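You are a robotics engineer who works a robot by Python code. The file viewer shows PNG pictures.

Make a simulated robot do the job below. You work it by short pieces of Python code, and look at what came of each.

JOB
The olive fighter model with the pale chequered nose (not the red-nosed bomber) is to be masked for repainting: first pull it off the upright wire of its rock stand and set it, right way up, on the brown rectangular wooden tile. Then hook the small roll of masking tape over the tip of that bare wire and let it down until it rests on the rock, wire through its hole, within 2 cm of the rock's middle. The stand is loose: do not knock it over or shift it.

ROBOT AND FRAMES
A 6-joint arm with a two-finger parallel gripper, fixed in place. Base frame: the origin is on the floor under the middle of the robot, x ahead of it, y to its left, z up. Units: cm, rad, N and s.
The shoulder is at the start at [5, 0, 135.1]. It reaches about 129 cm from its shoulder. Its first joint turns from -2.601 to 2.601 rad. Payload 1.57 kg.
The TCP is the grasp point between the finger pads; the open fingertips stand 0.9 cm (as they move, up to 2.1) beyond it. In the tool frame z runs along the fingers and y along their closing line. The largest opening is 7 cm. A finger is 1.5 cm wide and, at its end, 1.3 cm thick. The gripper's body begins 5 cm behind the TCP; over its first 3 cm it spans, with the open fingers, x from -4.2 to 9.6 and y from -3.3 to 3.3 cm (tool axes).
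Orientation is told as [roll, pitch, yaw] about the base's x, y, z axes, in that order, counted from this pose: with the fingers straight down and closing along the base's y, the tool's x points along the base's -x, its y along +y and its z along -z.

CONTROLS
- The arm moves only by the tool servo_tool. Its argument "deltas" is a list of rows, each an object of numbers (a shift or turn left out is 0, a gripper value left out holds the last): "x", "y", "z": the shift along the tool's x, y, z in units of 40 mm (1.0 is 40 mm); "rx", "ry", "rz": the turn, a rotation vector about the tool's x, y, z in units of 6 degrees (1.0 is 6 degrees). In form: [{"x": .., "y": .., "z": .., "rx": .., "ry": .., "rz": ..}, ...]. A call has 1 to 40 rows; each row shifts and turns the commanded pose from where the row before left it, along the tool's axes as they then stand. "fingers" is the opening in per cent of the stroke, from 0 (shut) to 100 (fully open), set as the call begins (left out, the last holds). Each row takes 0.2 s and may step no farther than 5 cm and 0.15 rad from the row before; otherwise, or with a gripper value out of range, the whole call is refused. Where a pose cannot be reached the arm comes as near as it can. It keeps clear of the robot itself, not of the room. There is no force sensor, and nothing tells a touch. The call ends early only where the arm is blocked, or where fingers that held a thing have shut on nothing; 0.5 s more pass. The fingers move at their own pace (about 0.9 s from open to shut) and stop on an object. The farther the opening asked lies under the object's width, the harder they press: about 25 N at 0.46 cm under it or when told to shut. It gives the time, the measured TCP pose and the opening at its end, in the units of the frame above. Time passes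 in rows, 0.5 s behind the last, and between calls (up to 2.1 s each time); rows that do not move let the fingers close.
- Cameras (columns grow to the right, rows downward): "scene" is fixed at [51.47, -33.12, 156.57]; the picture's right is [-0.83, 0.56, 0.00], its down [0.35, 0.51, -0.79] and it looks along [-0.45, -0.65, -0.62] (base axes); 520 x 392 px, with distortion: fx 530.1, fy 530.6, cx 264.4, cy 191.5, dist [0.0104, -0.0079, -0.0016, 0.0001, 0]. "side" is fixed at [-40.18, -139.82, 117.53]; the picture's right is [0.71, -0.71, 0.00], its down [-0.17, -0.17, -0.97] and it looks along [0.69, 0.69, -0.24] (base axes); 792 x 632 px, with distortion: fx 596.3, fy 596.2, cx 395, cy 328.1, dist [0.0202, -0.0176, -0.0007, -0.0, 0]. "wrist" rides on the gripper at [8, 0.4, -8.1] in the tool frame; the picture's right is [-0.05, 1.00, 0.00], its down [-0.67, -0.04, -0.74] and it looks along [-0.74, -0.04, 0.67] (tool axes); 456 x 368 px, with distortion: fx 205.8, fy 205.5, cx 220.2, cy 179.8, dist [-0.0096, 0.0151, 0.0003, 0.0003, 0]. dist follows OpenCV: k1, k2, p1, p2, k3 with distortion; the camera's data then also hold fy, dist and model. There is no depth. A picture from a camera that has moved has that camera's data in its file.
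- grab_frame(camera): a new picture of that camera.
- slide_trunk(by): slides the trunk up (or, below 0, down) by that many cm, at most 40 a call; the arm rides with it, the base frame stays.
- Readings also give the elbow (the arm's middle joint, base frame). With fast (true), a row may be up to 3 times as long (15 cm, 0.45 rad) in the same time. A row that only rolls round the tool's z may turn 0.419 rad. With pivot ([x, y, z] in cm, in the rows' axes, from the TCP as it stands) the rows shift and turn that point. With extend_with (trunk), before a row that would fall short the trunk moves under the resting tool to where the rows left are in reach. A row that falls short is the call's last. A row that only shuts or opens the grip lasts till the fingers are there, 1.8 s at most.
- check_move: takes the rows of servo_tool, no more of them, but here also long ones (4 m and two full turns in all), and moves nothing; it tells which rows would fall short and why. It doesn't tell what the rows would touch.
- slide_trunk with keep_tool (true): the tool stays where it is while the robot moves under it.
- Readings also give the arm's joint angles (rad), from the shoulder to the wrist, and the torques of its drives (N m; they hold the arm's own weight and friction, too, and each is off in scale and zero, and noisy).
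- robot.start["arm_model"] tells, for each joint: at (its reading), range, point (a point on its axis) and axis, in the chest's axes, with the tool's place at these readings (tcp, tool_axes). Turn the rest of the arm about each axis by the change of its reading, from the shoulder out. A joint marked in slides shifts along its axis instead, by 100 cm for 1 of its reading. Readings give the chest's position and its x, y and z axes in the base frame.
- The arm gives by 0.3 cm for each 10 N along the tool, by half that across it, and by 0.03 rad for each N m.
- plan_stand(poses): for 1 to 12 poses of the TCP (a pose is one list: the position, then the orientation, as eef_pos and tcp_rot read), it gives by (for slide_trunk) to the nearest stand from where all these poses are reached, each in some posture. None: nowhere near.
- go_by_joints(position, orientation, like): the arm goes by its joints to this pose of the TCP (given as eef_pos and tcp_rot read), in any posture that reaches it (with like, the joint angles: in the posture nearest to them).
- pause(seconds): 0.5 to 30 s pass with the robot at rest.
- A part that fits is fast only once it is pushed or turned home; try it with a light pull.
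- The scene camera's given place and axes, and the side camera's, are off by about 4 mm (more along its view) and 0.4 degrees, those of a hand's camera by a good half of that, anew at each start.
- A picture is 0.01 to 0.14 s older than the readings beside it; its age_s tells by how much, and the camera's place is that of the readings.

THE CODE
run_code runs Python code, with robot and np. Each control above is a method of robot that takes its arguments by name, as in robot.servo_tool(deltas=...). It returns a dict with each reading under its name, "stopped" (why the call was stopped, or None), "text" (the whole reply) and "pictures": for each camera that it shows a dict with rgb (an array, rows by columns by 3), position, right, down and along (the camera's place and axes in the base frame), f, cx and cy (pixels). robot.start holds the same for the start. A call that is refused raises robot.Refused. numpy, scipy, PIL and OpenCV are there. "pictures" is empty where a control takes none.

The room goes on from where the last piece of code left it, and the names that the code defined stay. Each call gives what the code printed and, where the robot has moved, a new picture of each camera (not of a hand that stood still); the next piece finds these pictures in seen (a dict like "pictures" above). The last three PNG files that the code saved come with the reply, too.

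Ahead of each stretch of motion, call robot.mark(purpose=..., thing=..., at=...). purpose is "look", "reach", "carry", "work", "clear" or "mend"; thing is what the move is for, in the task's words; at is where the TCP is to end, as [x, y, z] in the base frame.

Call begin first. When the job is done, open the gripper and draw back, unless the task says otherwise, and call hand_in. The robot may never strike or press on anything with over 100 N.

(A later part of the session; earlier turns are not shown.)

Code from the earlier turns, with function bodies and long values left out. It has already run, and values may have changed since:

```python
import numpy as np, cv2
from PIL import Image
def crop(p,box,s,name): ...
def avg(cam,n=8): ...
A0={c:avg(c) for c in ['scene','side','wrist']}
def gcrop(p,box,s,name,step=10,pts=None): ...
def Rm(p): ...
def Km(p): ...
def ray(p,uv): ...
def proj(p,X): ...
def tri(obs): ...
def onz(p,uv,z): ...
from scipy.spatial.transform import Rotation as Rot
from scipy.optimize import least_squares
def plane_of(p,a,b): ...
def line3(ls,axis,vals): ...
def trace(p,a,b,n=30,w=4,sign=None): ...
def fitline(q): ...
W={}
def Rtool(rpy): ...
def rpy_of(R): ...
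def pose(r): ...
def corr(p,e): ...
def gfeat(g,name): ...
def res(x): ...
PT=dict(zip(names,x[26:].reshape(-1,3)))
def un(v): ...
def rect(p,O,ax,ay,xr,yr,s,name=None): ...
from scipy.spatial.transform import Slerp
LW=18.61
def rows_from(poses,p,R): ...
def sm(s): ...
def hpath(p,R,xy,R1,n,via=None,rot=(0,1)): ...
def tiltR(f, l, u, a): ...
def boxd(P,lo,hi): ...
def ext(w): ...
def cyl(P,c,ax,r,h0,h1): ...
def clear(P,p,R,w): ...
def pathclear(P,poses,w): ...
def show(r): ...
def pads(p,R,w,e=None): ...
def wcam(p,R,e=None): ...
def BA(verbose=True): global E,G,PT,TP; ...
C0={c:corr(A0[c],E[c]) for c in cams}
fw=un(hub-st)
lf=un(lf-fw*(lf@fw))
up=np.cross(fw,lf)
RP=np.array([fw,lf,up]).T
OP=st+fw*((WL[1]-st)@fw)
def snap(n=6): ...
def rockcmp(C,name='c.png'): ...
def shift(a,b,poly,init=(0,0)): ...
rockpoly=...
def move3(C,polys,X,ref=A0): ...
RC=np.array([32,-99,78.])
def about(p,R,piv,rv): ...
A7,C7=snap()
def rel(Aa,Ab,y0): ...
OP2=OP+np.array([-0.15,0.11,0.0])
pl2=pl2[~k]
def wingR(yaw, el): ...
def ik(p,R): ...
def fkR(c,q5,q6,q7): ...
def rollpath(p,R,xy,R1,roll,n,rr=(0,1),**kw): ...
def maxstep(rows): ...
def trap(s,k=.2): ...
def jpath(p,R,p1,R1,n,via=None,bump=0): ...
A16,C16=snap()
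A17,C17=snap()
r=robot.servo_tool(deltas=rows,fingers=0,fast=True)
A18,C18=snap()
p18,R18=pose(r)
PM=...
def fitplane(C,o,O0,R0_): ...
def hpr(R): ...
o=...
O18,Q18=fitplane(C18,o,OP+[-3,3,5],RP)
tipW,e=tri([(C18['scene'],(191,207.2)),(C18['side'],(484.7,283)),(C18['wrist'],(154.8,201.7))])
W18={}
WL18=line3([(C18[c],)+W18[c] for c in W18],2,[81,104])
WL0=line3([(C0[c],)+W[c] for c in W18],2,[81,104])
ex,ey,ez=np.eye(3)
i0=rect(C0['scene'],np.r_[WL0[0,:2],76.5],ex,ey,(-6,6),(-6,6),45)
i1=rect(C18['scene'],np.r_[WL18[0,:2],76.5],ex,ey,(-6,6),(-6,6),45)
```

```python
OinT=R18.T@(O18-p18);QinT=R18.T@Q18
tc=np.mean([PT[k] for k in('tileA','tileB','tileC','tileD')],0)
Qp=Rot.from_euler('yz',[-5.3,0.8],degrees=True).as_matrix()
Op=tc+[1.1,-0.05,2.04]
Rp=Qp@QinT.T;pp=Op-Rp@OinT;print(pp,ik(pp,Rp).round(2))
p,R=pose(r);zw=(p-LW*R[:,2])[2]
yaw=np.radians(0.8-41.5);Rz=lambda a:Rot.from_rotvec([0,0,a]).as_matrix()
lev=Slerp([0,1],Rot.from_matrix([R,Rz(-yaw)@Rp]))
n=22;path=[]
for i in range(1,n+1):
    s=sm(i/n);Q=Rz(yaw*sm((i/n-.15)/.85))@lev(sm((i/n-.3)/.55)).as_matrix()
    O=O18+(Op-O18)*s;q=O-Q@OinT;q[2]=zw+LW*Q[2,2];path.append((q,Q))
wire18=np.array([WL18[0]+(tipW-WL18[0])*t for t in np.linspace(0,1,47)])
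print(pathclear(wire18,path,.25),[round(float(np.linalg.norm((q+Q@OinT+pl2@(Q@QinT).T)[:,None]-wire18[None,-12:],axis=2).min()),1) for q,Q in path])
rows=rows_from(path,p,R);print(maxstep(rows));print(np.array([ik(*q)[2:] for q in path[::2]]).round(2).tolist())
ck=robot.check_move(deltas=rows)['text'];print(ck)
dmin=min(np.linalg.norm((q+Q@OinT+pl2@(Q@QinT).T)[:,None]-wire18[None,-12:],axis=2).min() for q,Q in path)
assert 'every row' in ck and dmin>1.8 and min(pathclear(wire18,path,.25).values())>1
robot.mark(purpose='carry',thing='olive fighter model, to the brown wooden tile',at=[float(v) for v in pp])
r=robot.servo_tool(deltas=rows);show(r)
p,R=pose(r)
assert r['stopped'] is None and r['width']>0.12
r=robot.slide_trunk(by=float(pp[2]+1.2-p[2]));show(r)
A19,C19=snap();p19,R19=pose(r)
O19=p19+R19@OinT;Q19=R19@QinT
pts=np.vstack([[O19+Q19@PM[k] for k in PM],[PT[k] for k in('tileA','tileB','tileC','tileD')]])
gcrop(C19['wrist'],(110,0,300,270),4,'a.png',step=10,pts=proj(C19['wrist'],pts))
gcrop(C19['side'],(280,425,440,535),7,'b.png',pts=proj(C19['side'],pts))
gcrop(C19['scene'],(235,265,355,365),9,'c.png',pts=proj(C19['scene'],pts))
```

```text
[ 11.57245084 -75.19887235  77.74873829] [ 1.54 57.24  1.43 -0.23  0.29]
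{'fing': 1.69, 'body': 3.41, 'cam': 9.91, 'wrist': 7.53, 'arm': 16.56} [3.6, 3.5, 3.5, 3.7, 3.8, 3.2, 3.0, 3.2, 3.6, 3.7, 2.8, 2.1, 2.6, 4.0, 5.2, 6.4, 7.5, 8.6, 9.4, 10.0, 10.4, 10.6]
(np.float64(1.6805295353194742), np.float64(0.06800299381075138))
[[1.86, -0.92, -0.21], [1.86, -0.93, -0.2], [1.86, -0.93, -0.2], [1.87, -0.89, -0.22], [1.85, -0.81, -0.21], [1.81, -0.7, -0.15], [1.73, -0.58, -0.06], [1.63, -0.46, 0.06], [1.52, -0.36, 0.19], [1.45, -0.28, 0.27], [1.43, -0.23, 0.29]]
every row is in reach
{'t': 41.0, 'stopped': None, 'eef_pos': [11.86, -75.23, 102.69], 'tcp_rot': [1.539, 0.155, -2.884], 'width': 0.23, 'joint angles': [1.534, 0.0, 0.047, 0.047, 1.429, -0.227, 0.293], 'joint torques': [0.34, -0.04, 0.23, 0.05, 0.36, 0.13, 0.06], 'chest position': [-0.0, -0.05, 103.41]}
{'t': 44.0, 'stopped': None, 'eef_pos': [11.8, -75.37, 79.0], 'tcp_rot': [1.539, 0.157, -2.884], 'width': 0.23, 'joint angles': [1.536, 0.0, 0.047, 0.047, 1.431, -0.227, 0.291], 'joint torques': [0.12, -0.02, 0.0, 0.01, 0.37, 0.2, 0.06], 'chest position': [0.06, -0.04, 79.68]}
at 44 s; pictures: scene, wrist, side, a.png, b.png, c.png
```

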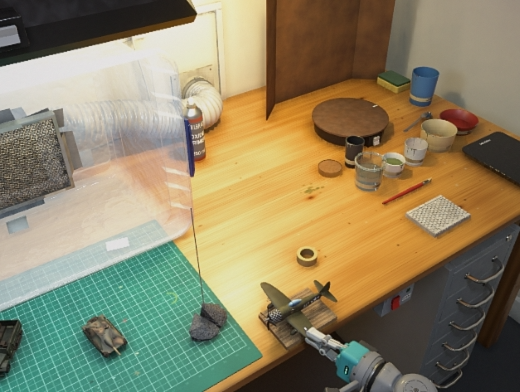

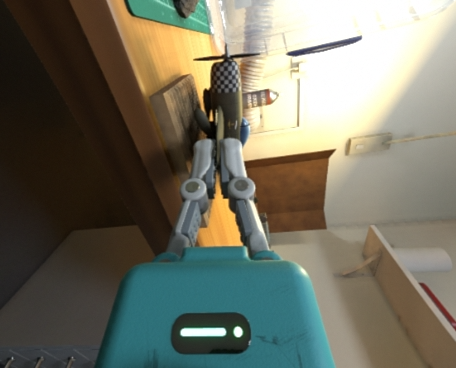

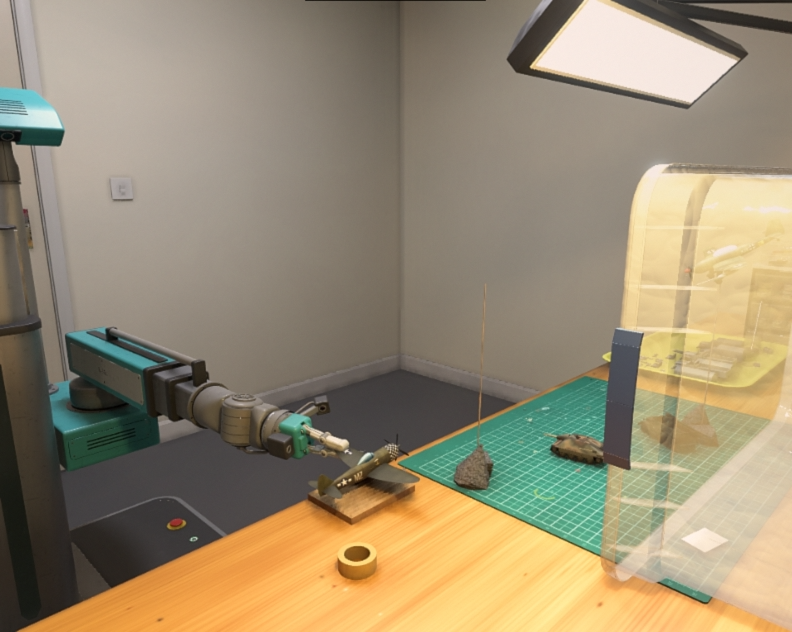

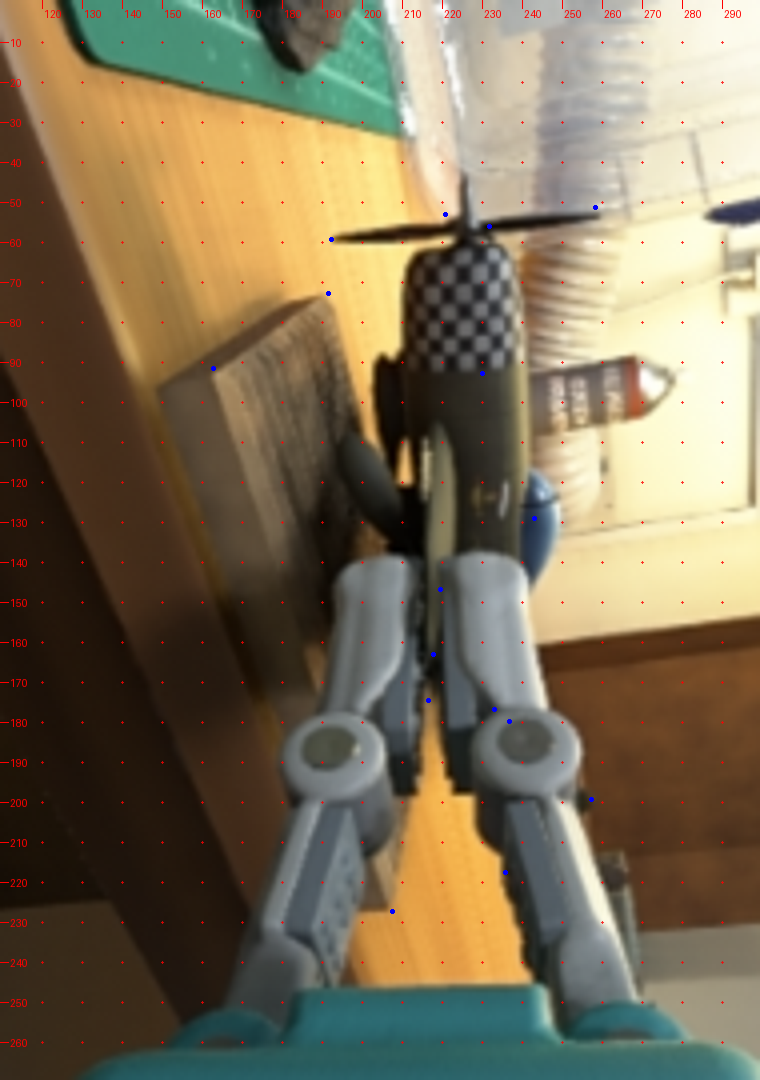

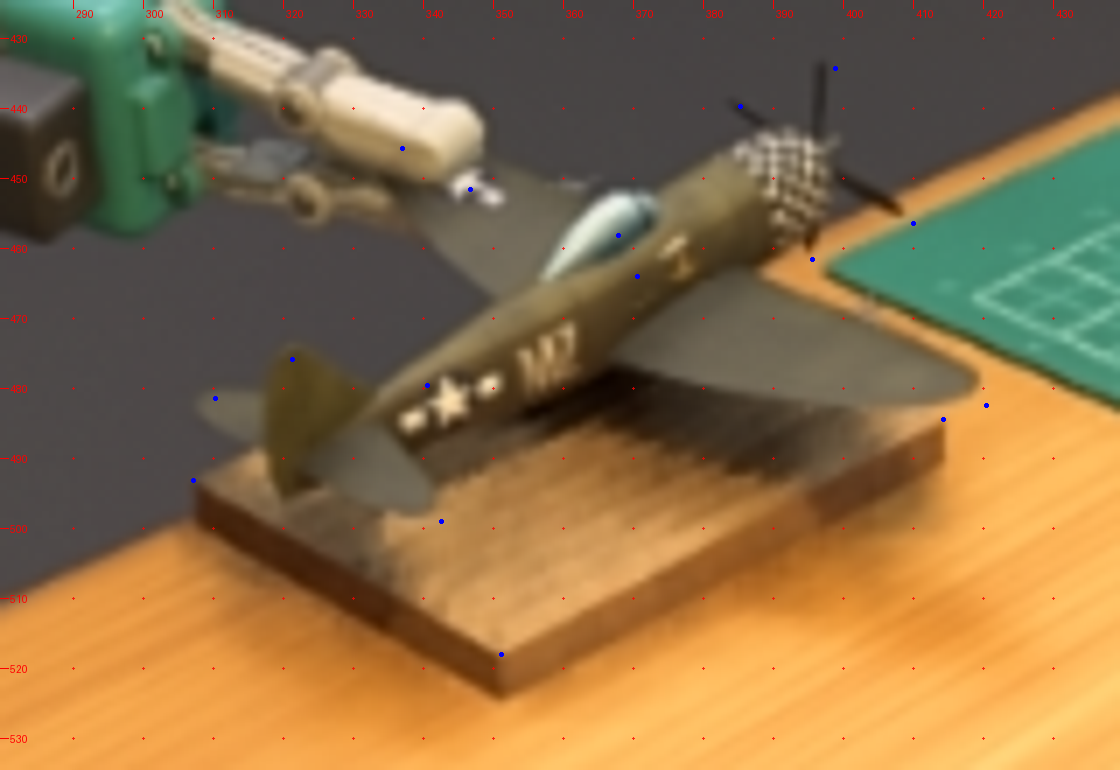

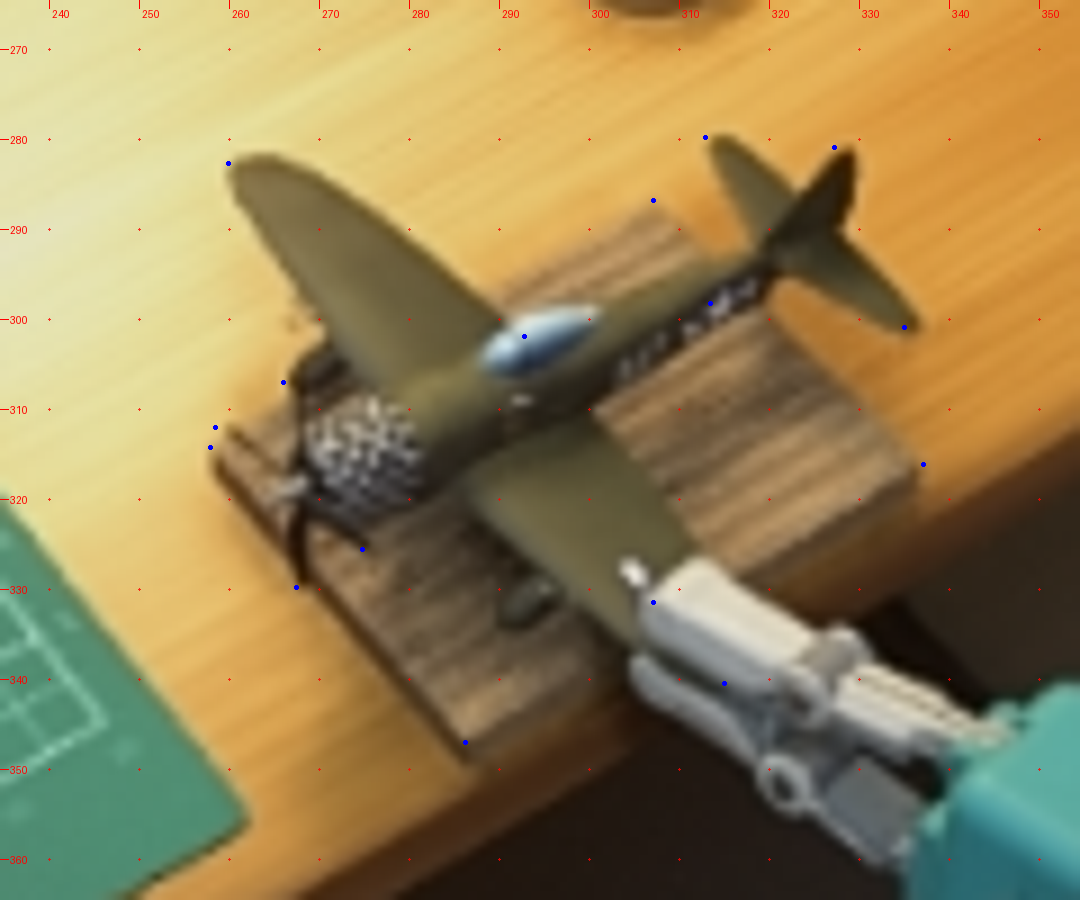

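```python
PM['fstarR']=PM['fstar']*[1,-1,1]
o={'scene':{'fintop':(328.8,281),'rwing':(260.7,282.7),'lstab':(336.2,301),'rstab':(313.8,279.8),'fstar':(314.6,298.4),'propL':(275.7,325.5),'propR':(259.7,312),'propB':(268,329.7)},
'side':{'fintop':(321.3,473.7),'rwing':(418.5,480),'rstab':(340.7,497),'lstab':(308.5,481),'fstarR':(344,482.2),'propL':(383.5,438.5),'propT':(397,433),'propB':(395,460.5),'propR':(408.7,455.3),'star':(346,450.7)}}
O19,Q19=fitplane(C19,o,O19,Q19);print(O19,hpr(Q19),'target',Op)
feet=np.array([[2.65,3.58,-2.3],[2.65,-3.56,-2.3],[-6.15,0,-1.48],[0,0,-1.85],[5.65,.57,-2.45]])
print((O19+feet@Q19.T-tc).round(2))
print('table edge',[onz(C0['scene'],uv,75.15).round(1) for uv in [(250,368),(345,317.5)]],onz(C0['side'],(410,451),75.15).round(1))
```

```text
res [-0.3  0.1  0.1 -0.5 -0.2  0.2  0.1 -0.2 -0.1 -0.   0.1  0.3 -0.3 -0.1
  0.3  0.1 -1.8  0.7  0.3  0.3  0.2  0.3  0.3 -0.5  0.2 -1.4  0.4  0.3
  0.2 -0.  -0.6 -0.  -0.  -0.4 -0.4  0.2]
[ 11.22892477 -83.32432263  79.48908803] [ 1.1  5.5 -0.9] target [ 11.014697   -83.3667095   78.10312038]
[[ 4.11  3.59  1.34]
 [ 4.24 -3.55  1.44]
 [-4.67 -0.15  1.37]
 [ 1.49 -0.03  1.58]
 [ 7.16  0.64  1.52]]
table edge [array([ 23.2, -79.3,  75.2]), array([  2.3, -78.3,  75.2])] [ 24.7 -78.6  75.2]
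at 44 s; pictures: none, as the robot has not moved
```

```python
r=robot.slide_trunk(by=-1.34);show(r)
p,R=pose(r)
back=p-5*un(np.r_[R[:2,2],0])
robot.mark(purpose='clear',thing='olive fighter model',at=[float(v) for v in back])
r=robot.servo_tool(deltas=[{}],fingers=36);show(r)
A20,C20=snap();p20,R20=pose(r)
pts=np.vstack([[O19-[0,0,1.34]+Q19@PM[k] for k in PM],[PT[k] for k in('tileA','tileB','tileC','tileD')]])
gcrop(C20['wrist'],(110,0,300,270),4,'a.png',step=10,pts=proj(C20['wrist'],pts))
gcrop(C20['side'],(280,425,440,535),7,'b.png',pts=proj(C20['side'],pts))
gcrop(C20['scene'],(235,265,355,365),9,'c.png',pts=proj(C20['scene'],pts))
```

```text
{'t': 44.7, 'stopped': None, 'eef_pos': [11.77, -75.19, 77.79], 'tcp_rot': [1.543, 0.156, -2.885], 'width': 0.23, 'joint angles': [1.536, 0.0, 0.047, 0.047, 1.447, -0.227, 0.278], 'joint torques': [0.06, -0.02, 0.22, 0.21, 0.19, 0.14, 0.02], 'chest position': [-0.06, -0.08, 78.16]}
{'t': 45.6, 'stopped': None, 'eef_pos': [11.76, -75.2, 77.79], 'tcp_rot': [1.542, 0.155, -2.886], 'width': 2.47, 'joint angles': [1.536, 0.0, 0.047, 0.047, 1.442, -0.227, 0.283], 'joint torques': [-0.03, -0.03, -0.04, -0.03, 0.4, 0.2, 0.03], 'chest position': [-0.06, -0.09, 78.2]}
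at 46 s; pictures: scene, wrist, side, a.png, b.png, c.png
```

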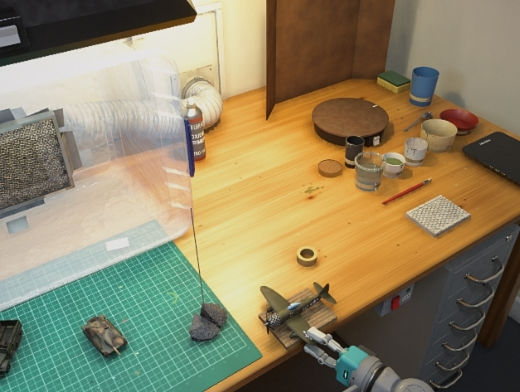

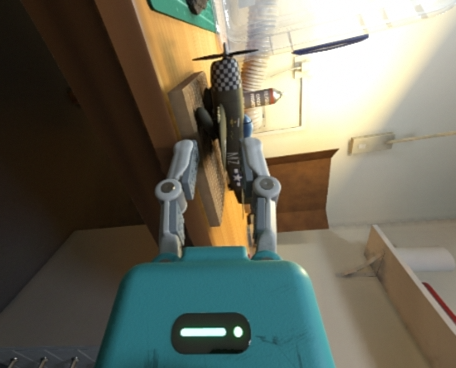

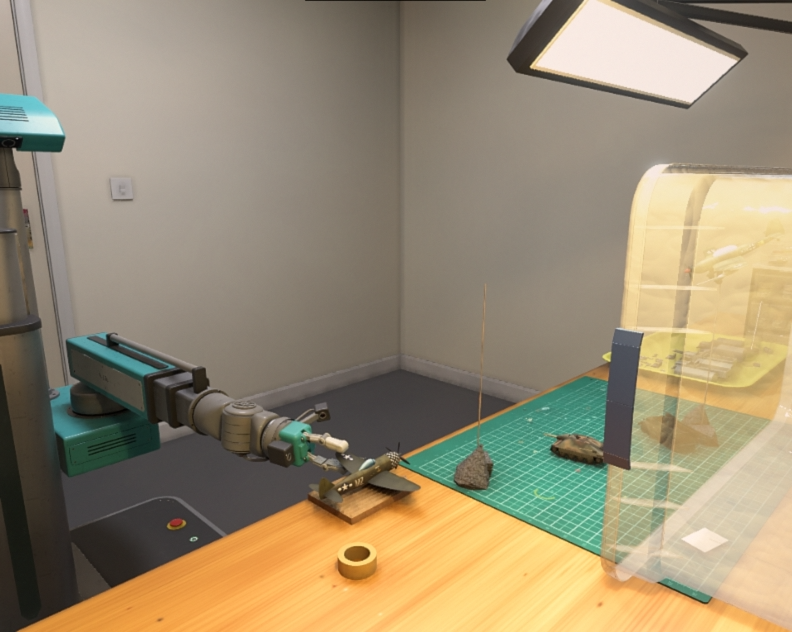

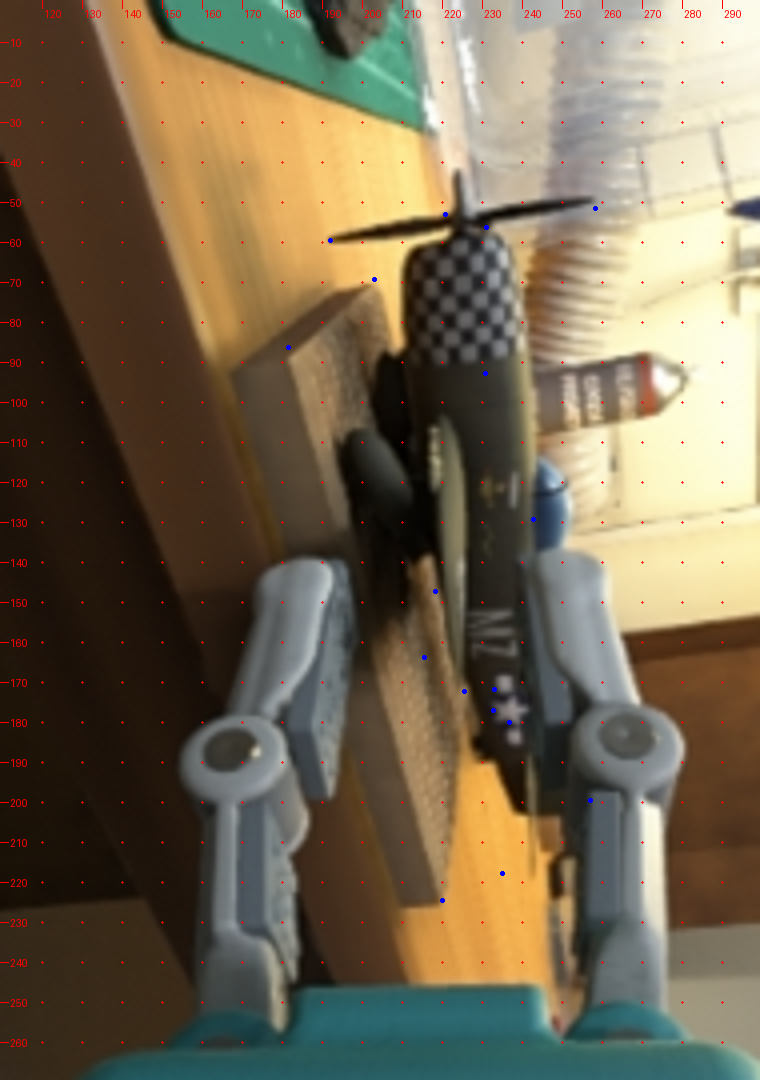

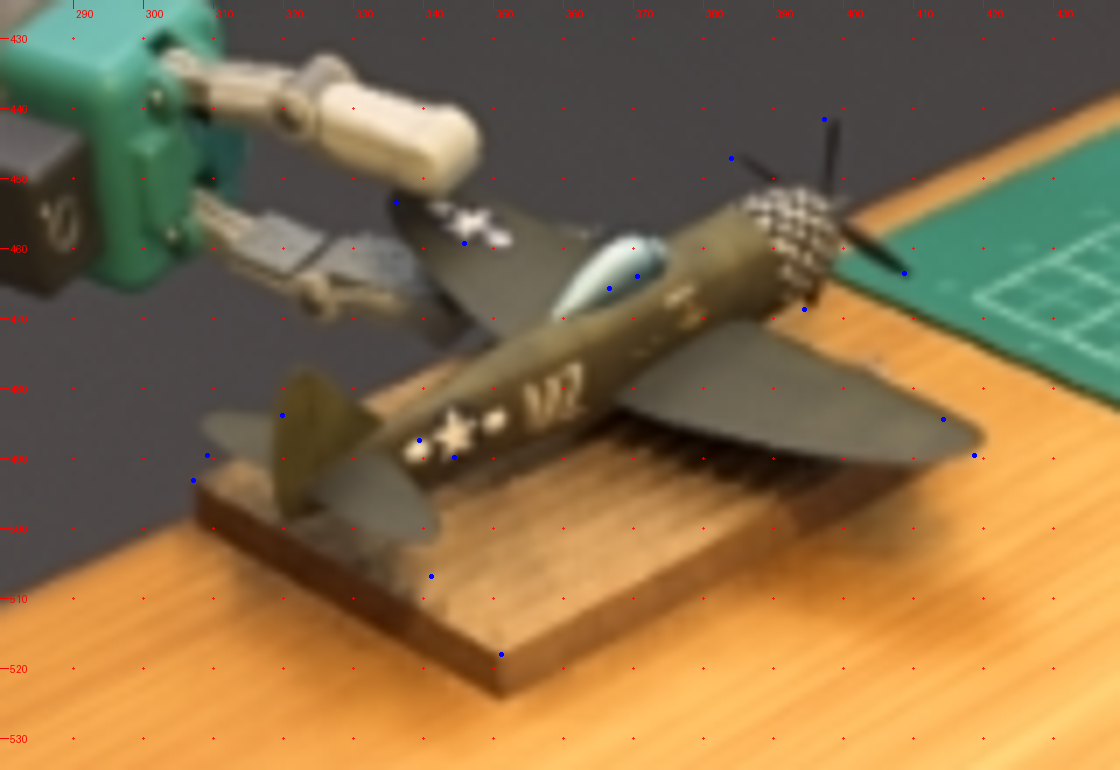

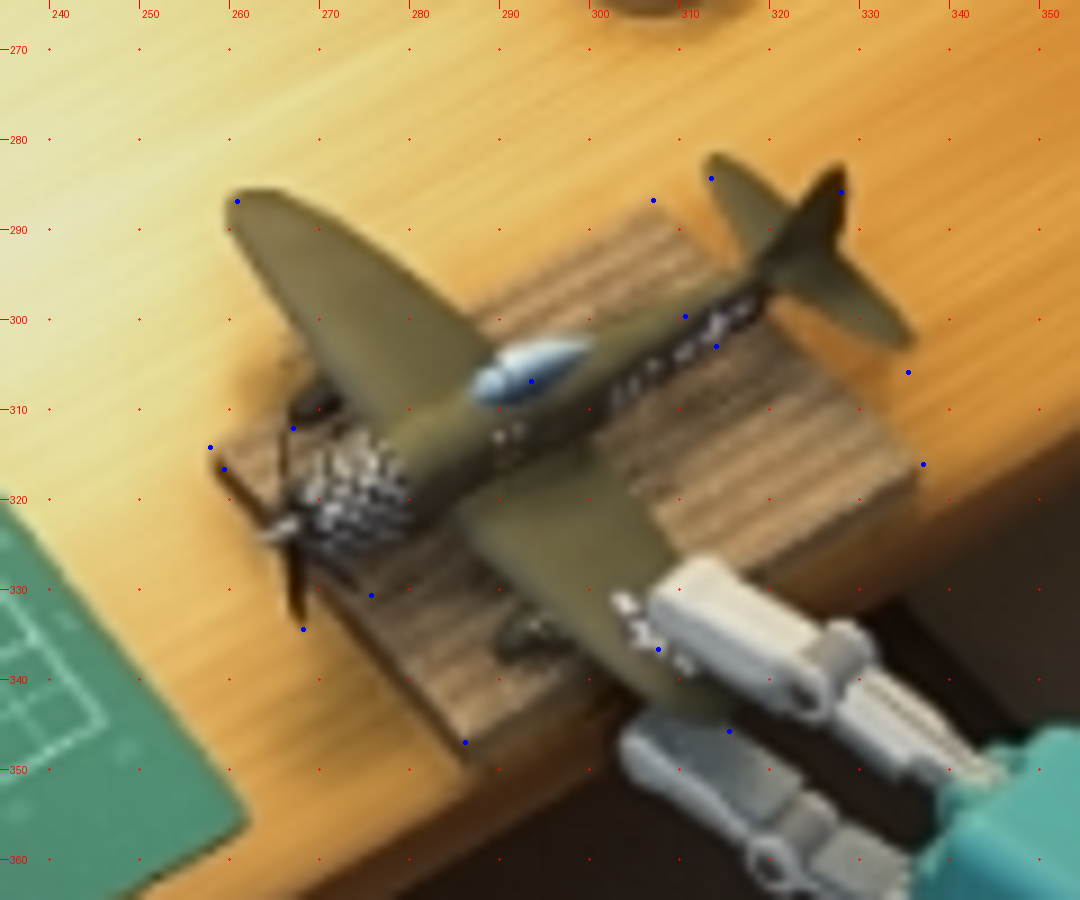

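```python
O20=O19+[0.15,0,-1.1];Q20=Rz(np.radians(1.1));plT=O20+pl2@Q20.T
p,R=pose(r)
back=p-4.2*un(np.r_[R[:2,2],0])
path=hpath(p,R,back,R,4);print(pathclear(plT,path,2.47),pathclear(plT,[(back+[0,0,z],R) for z in np.arange(0,8,.5)],2.47))
r=robot.servo_tool(deltas=rows_from(path,p,R));show(r)
Rs=Rz(np.radians(4))@tiltR(ex,ey,ez,-46)
wat=lambda L,z:L[0]+(L[1]-L[0])*(z-L[0][2])/(L[1][2]-L[0][2])
ps=wat(WL18,86.0)-1.05*Rs[:,2]
robot.mark(purpose='mend',thing='rock stand, grip its wire to put it back',at=[float(v) for v in ps])
p,R=pose(r)
r=robot.slide_trunk(by=float((ps-LW*Rs[:,2])[2]-(p-LW*R[:,2])[2]));show(r)
p,R=pose(r)
def jpath2(p,R,p1,R1,n,ctrl,rot=(0,1)):
    a=ik(p,R);b=ik(p1,R1);c0=p-LW*R[:,2];c1=p1-LW*R1[:,2];out=[]
    for i in range(1,n+1):
        s=sm(i/n);P_=[c0[:2]]+[np.array(c,float) for c in ctrl]+[c1[:2]]
        while len(P_)>1:P_=[(1-s)*u+s*v for u,v in zip(P_,P_[1:])]
        c=np.r_[P_[0],c0[2]];q=a+(b-a)*trap((i/n-rot[0])/(rot[1]-rot[0]),.15)
        Q=fkR(c,*q[2:]);out.append((c+LW*Q[:,2],Q))
    return out
path=jpath2(p,R,ps,Rs,28,[(2,-75),(-4,-93.5)],rot=(0,.8));rows=rows_from(path,p,R)
print(ik(ps,Rs).round(2),maxstep(rows),pathclear(wire18,path,3.0),pathclear(plT,path,3));print(np.array([q for q,Q in path[::2]]).round(1).tolist())
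ck=robot.check_move(deltas=rows)['text'];print(ck)
assert 'every row' in ck and min(pathclear(wire18,path,3.0).values())>0.9 and maxstep(rows)[1]<0.15
r=robot.servo_tool(deltas=rows,fingers=43);show(r)
A21,C21=snap();p21,R21=pose(r)
pts=np.vstack([wire18[::4],pads(p21,R21,3.0,1.85)])
gcrop(C21['wrist'],(130,40,310,270),4,'a.png',pts=proj(C21['wrist'],pts))
gcrop(C21['side'],(380,320,520,500),6,'b.png',pts=proj(C21['side'],pts))
gcrop(C21['scene'],(170,200,290,350),7,'c.png',pts=proj(C21['scene'],pts))
```

```text
{'fing': 0.76, 'body': 5.61, 'cam': 10.28, 'wrist': 10.22, 'arm': 22.18} {'fing': 2.48, 'body': 9.15, 'cam': 13.16, 'wrist': 13.76, 'arm': 25.55}
{'t': 46.9, 'stopped': None, 'eef_pos': [10.78, -71.15, 77.75], 'tcp_rot': [1.547, 0.155, -2.884], 'width': 2.47, 'joint angles': [1.552, 0.0, 0.026, 0.026, 1.468, -0.244, 0.255], 'joint torques': [0.34, 0.0, 0.34, 0.29, 0.59, 0.2, -0.02], 'chest position': [-0.06, 0.11, 78.14]}
{'t': 49.6, 'stopped': None, 'eef_pos': [10.77, -71.22, 99.2], 'tcp_rot': [1.542, 0.155, -2.884], 'width': 2.47, 'joint angles': [1.553, 0.0, 0.026, 0.026, 1.45, -0.244, 0.272], 'joint torques': [0.34, -0.01, -0.17, -0.11, 0.48, 0.16, 0.01], 'chest position': [-0.03, -0.06, 99.8]}
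[ 1.51 93.    0.8  -1.57 -1.57] (np.float64(2.0366959917223175), np.float64(0.1430428031728363)) {'fing': 1.42, 'body': 2.16, 'cam': 11.08, 'wrist': 5.0, 'arm': 9.72} {'fing': 7.42, 'body': 9.2, 'cam': 4.84, 'wrist': 11.95, 'arm': 13.84}
[[10.9, -71.4, 99.2], [11.9, -72.8, 98.7], [13.2, -75.2, 97.8], [14.1, -78.5, 96.6], [14.6, -82.2, 95.1], [14.8, -85.9, 93.6], [15.1, -89.1, 92.0], [15.5, -91.5, 90.4], [16.3, -92.6, 89.0], [17.4, -92.5, 87.7], [19.0, -92.0, 86.9], [21.0, -92.1, 86.8], [23.0, -92.1, 86.8], [24.2, -91.9, 86.8]]
every row is in reach
{'t': 55.7, 'stopped': None, 'eef_pos': [24.32, -91.88, 86.64], 'tcp_rot': [0.005, -0.802, 0.053], 'width': 3.01, 'joint angles': [1.506, 0.0, 0.225, 0.225, 0.803, -1.569, -1.564], 'joint torques': [0.3, -0.02, -0.21, -0.13, 1.34, 0.0, -0.01], 'chest position': [-0.06, -0.06, 99.62]}
at 56 s; pictures: scene, wrist, side, a.png, b.png, c.png
```

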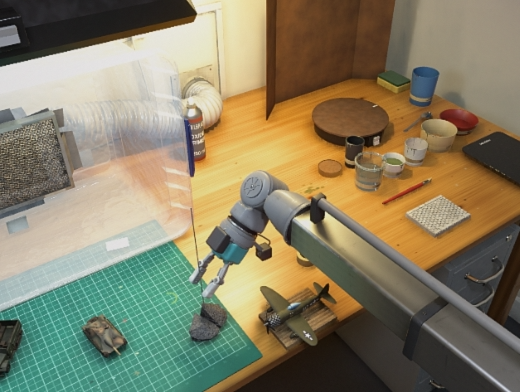

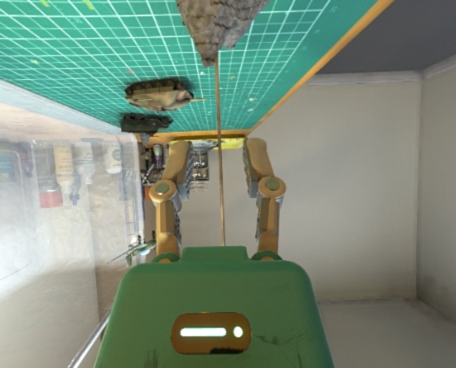

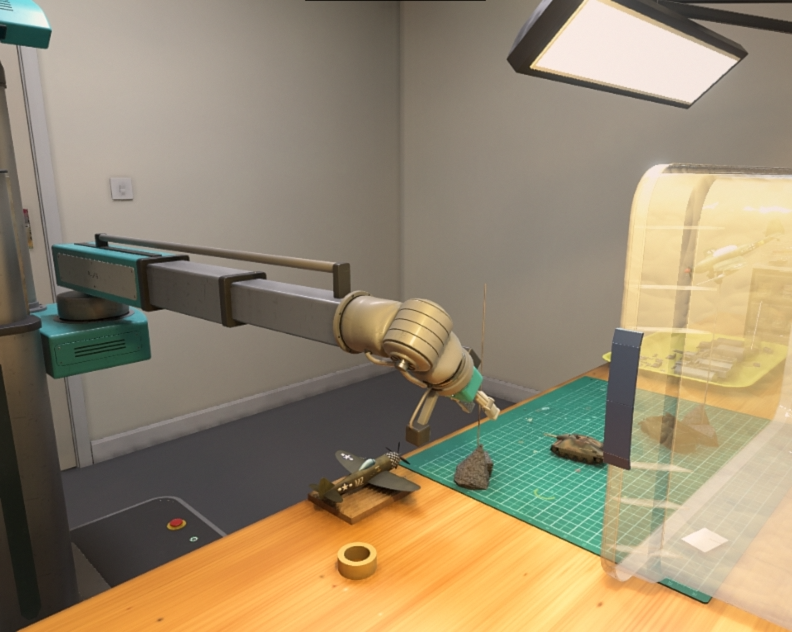

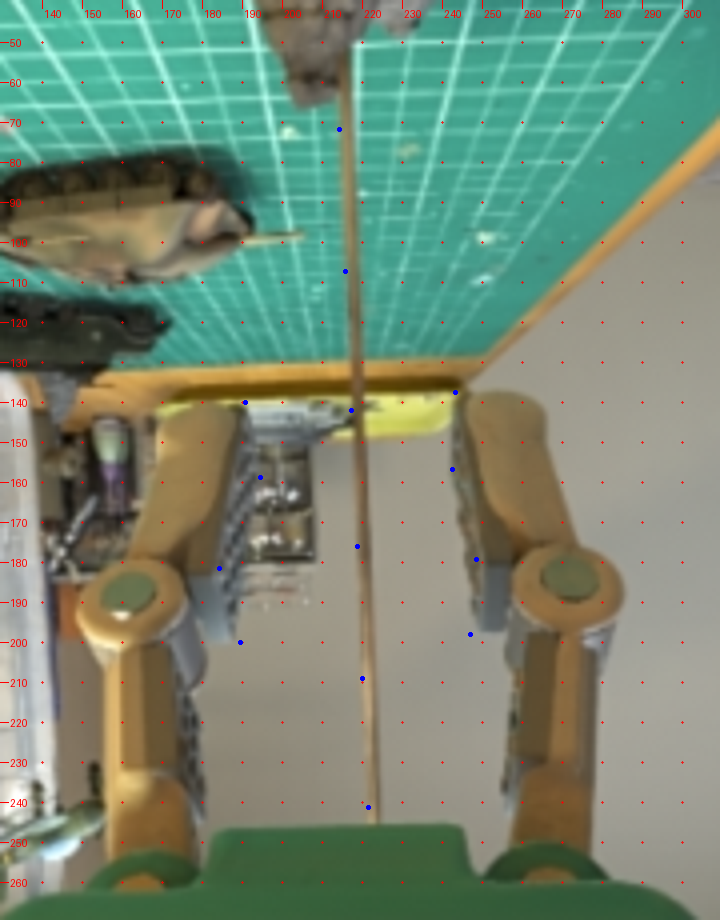

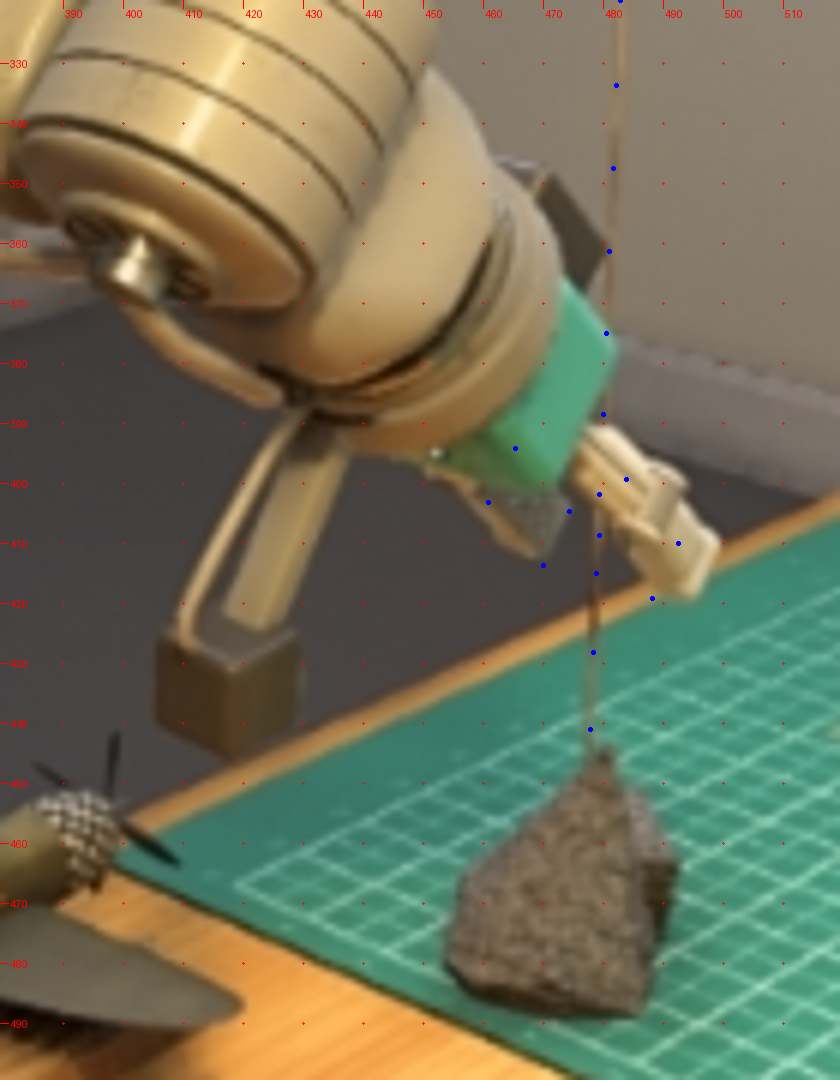

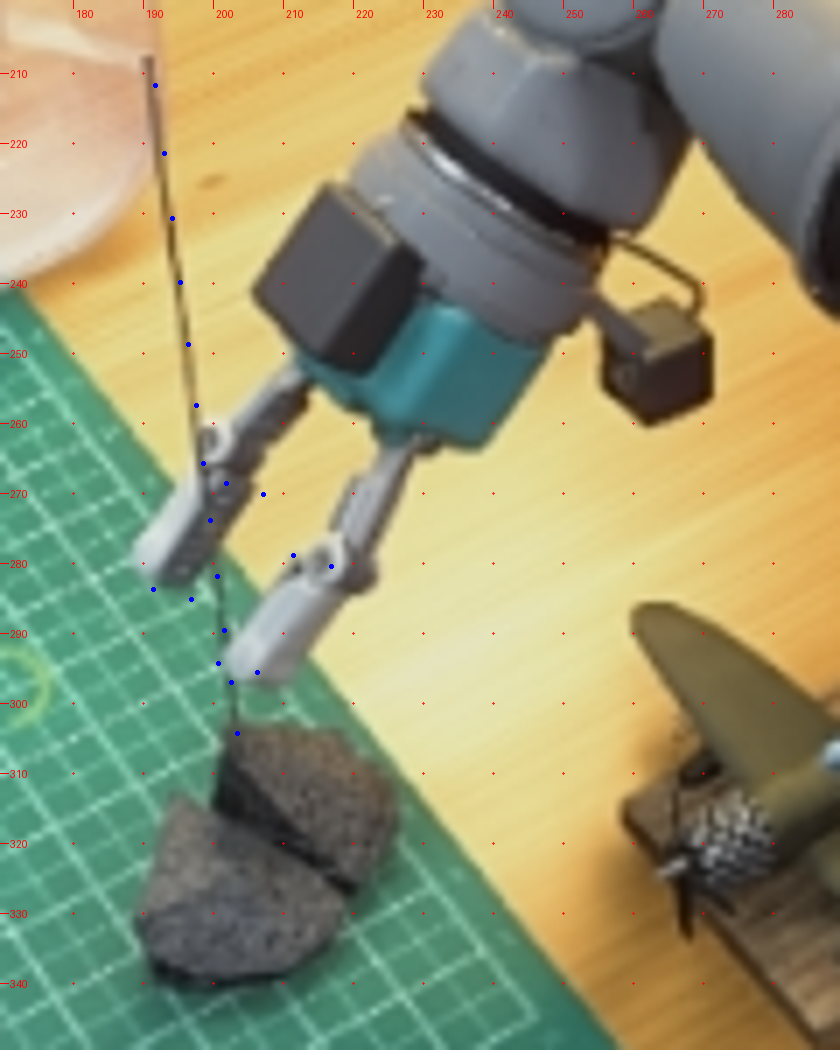

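```python
o_,d_=ray(C21['side'],(418.5,446.5));ot=R21.T@(o_-p21-[0,0,.2]);dt=R21.T@d_;print('cam corner',ot+dt*(-0.75-ot[1])/dt[1])
p,R=pose(r)
r=robot.servo_tool(deltas=rows_from([(p+[0.05,0.1,0],R)],p,R)+[{}],fingers=0);show(r)
A22,C22=snap()
rock18={'scene':[(203,304),(218,305),(225,314),(220,326),(216,332),(208,338),(194,338),(190,331),(195,315),(202,316)],'side':[(479,448),(482,449),(490,464),(485,487),(468,487),(455,479),(458,465)]}
RC18=RC+WL18[0]-WL0[0]
print('rock',move3(C22,rock18,RC18,ref=A21))
r=robot.slide_trunk(by=0.55);show(r)
A23,C23=snap();print('rock',move3(C23,rock18,RC18,ref=A21))
def wirefit(C,guess,zr={'scene':(83,103),'side':(92,103)},w=5):
    ls=[]
    for c,(z0,z1) in zr.items():
        a,b=proj(C[c],[wat(guess,z0),wat(guess,z1)]);q=trace(C[c],a,b,w=w);a,b,rr=fitline(q);ls.append((C[c],a,b));print('  ',c,'med res',np.median(np.abs(rr)).round(2))
    return line3(ls,2,[81,104])
print(wirefit(C23,WL18,{'scene':(91,103),'side':(95,103)}),WL18)
gcrop(C23['wrist'],(130,0,310,270),4,'a.png')
gcrop(C23['side'],(400,270,520,500),5,'b.png',pts=proj(C21['side'],wire18[::4]))
```

```text
cam corner [10.55465639 -0.75       -8.9991237 ]
{'t': 56.4, 'stopped': None, 'eef_pos': [24.39, -91.84, 86.68], 'tcp_rot': [0.007, -0.807, 0.064], 'width': 0.22, 'joint angles': [1.506, 0.0, 0.225, 0.225, 0.805, -1.576, -1.571], 'joint torques': [-0.04, -0.01, 0.12, 0.12, 1.42, 0.05, 0.0], 'chest position': [-0.05, -0.06, 99.62]}
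   scene [-0.1 -0. ] 0.02
   side [0.12 0.01] 0.053
rock (array([ 0.01 , -0.013, -0.002]), [0.0, 0.0])
{'t': 56.9, 'stopped': None, 'eef_pos': [24.41, -91.78, 87.4], 'tcp_rot': [0.005, -0.803, 0.061], 'width': 0.22, 'joint angles': [1.506, 0.0, 0.225, 0.225, 0.803, -1.576, -1.569], 'joint torques': [-0.31, -0.03, 0.07, 0.05, 1.44, 0.07, 0.0], 'chest position': [0.04, 0.0, 100.22]}
   scene [-0.34 -1.87] 0.035
   side [ 0.15 -3.2 ] 0.067
rock (array([ 0.006, -0.018,  0.517]), [0.01, 0.01])
   scene med res 0.08
   side med res 0.11
[[ 25.10289901 -91.71984834  81.        ]
 [ 25.51961924 -91.90251187 104.        ]] [[ 25.05887722 -91.81749072  81.        ]
 [ 25.42823537 -91.82139334 104.        ]]
at 57 s; pictures: scene, wrist, side, a.png, b.png
```

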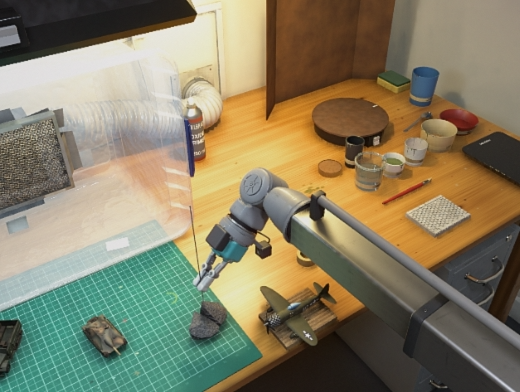

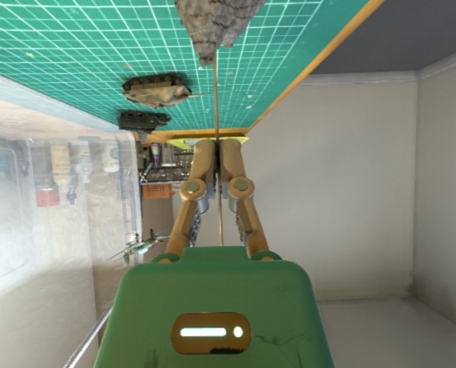

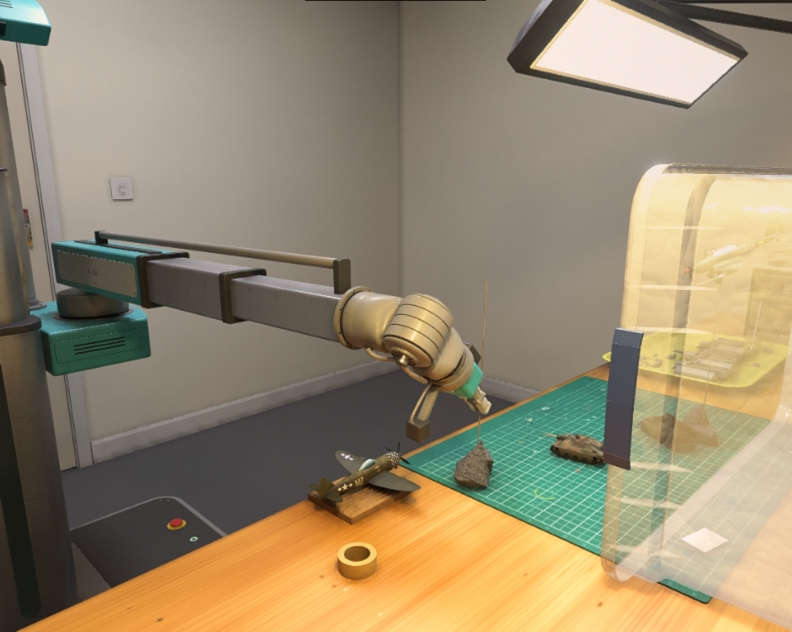

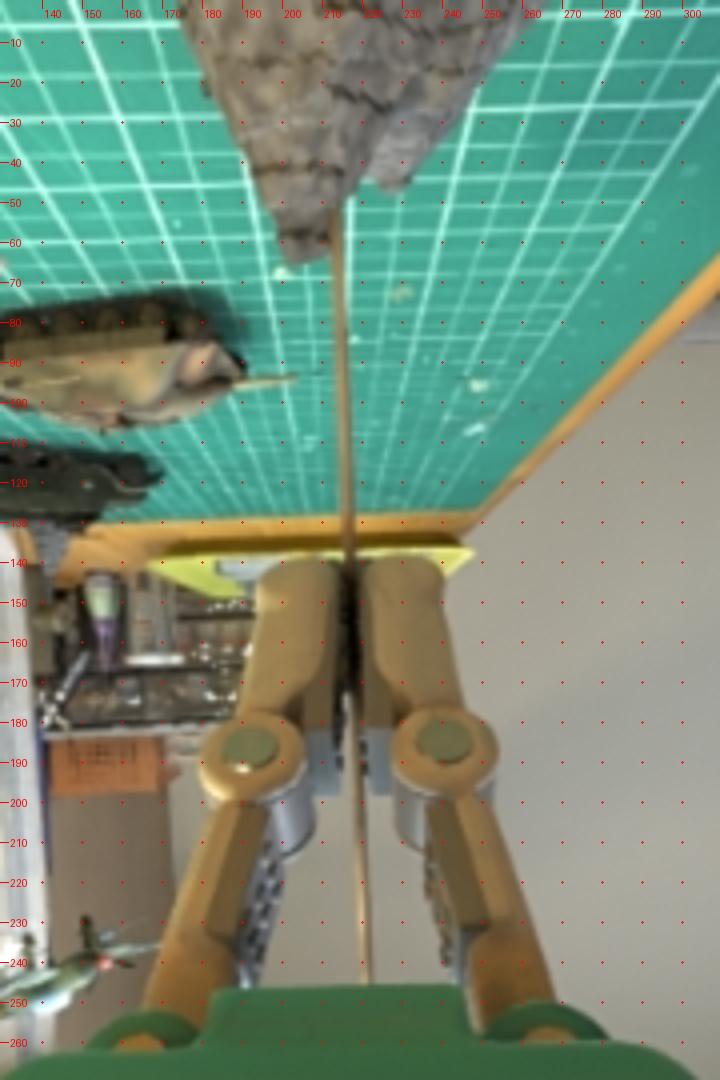

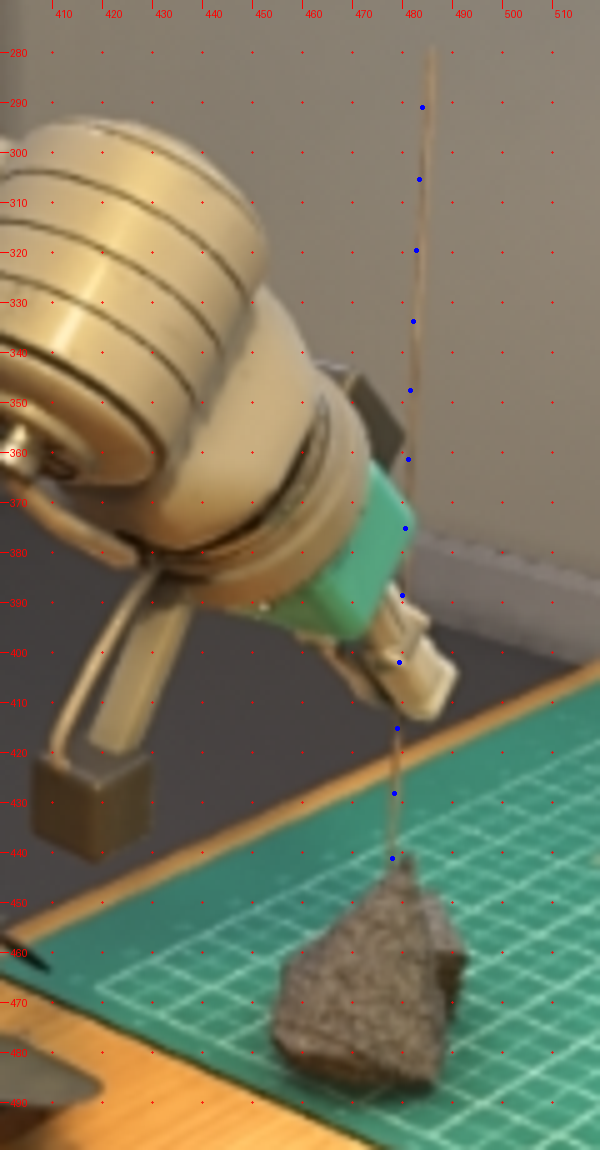

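```python
p,R=pose(r)
Q=Rz(np.radians(-4));q=WL0[0]+Q@(p-WL18[0])
robot.mark(purpose='mend',thing='rock stand, carry it back to its place',at=[float(v) for v in q-[0,0,.5]])
r=robot.servo_tool(deltas=rows_from(hpath(p,R,q,Q@R,10),p,R));show(r)
A24,C24=snap();print('rock',move3(C24,rockpoly,RC))
def rockyaw(C):
    out=[]
    for poly,X in [([(156,295),(165,294),(171,303),(163,312),(156,303)],(29.5,-100.3,77.3)),([(134,312),(146,312),(152,322),(146,325),(135,323)],(34.3,-98.5,77.3))]:
        d,e=shift(A0['scene']['rgb'],C['scene']['rgb'],poly);out.append((np.array(X),onz(C0['scene'],proj(C0['scene'],X)[0]+d,X[2])))
    a=out[1][0]-out[0][0];b=out[1][1]-out[0][1];return round(float(np.degrees(np.arctan2(b[1],b[0])-np.arctan2(a[1],a[0]))),1)
print('yaw',rockyaw(C24),'(check: 12 deg case',rockyaw(C7),')')
print(wirefit(C24,WL0,{'scene':(91,103),'side':(95,103)}),WL0)
rockcmp(C24)
```

```text
{'t': 59.4, 'stopped': None, 'eef_pos': [31.58, -100.33, 87.3], 'tcp_rot': [0.004, -0.8, -0.006], 'width': 0.22, 'joint angles': [1.44, 0.0, 0.265, 0.265, 0.794, -1.475, -1.475], 'joint torques': [-0.18, -0.01, 0.02, 0.06, 1.45, 0.15, 0.02], 'chest position': [-0.04, -0.11, 100.28]}
   scene [ 0.39 -2.15] 0.095
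   side [ 0.47 -3.58] 0.136
rock (array([-0.103, -0.021,  0.578]), [0.08, 0.08])
yaw 2.6 (check: 12 deg case 8.9 )
   scene med res 0.05
   side med res 0.15
[[  32.19289269 -100.51783676   81.        ]
 [  32.78705316 -100.46547986  104.        ]] [[  32.25751986 -100.48042227   81.        ]
 [  32.69351899 -100.51360532  104.        ]]
at 59 s; pictures: scene, wrist, side, c.png
```

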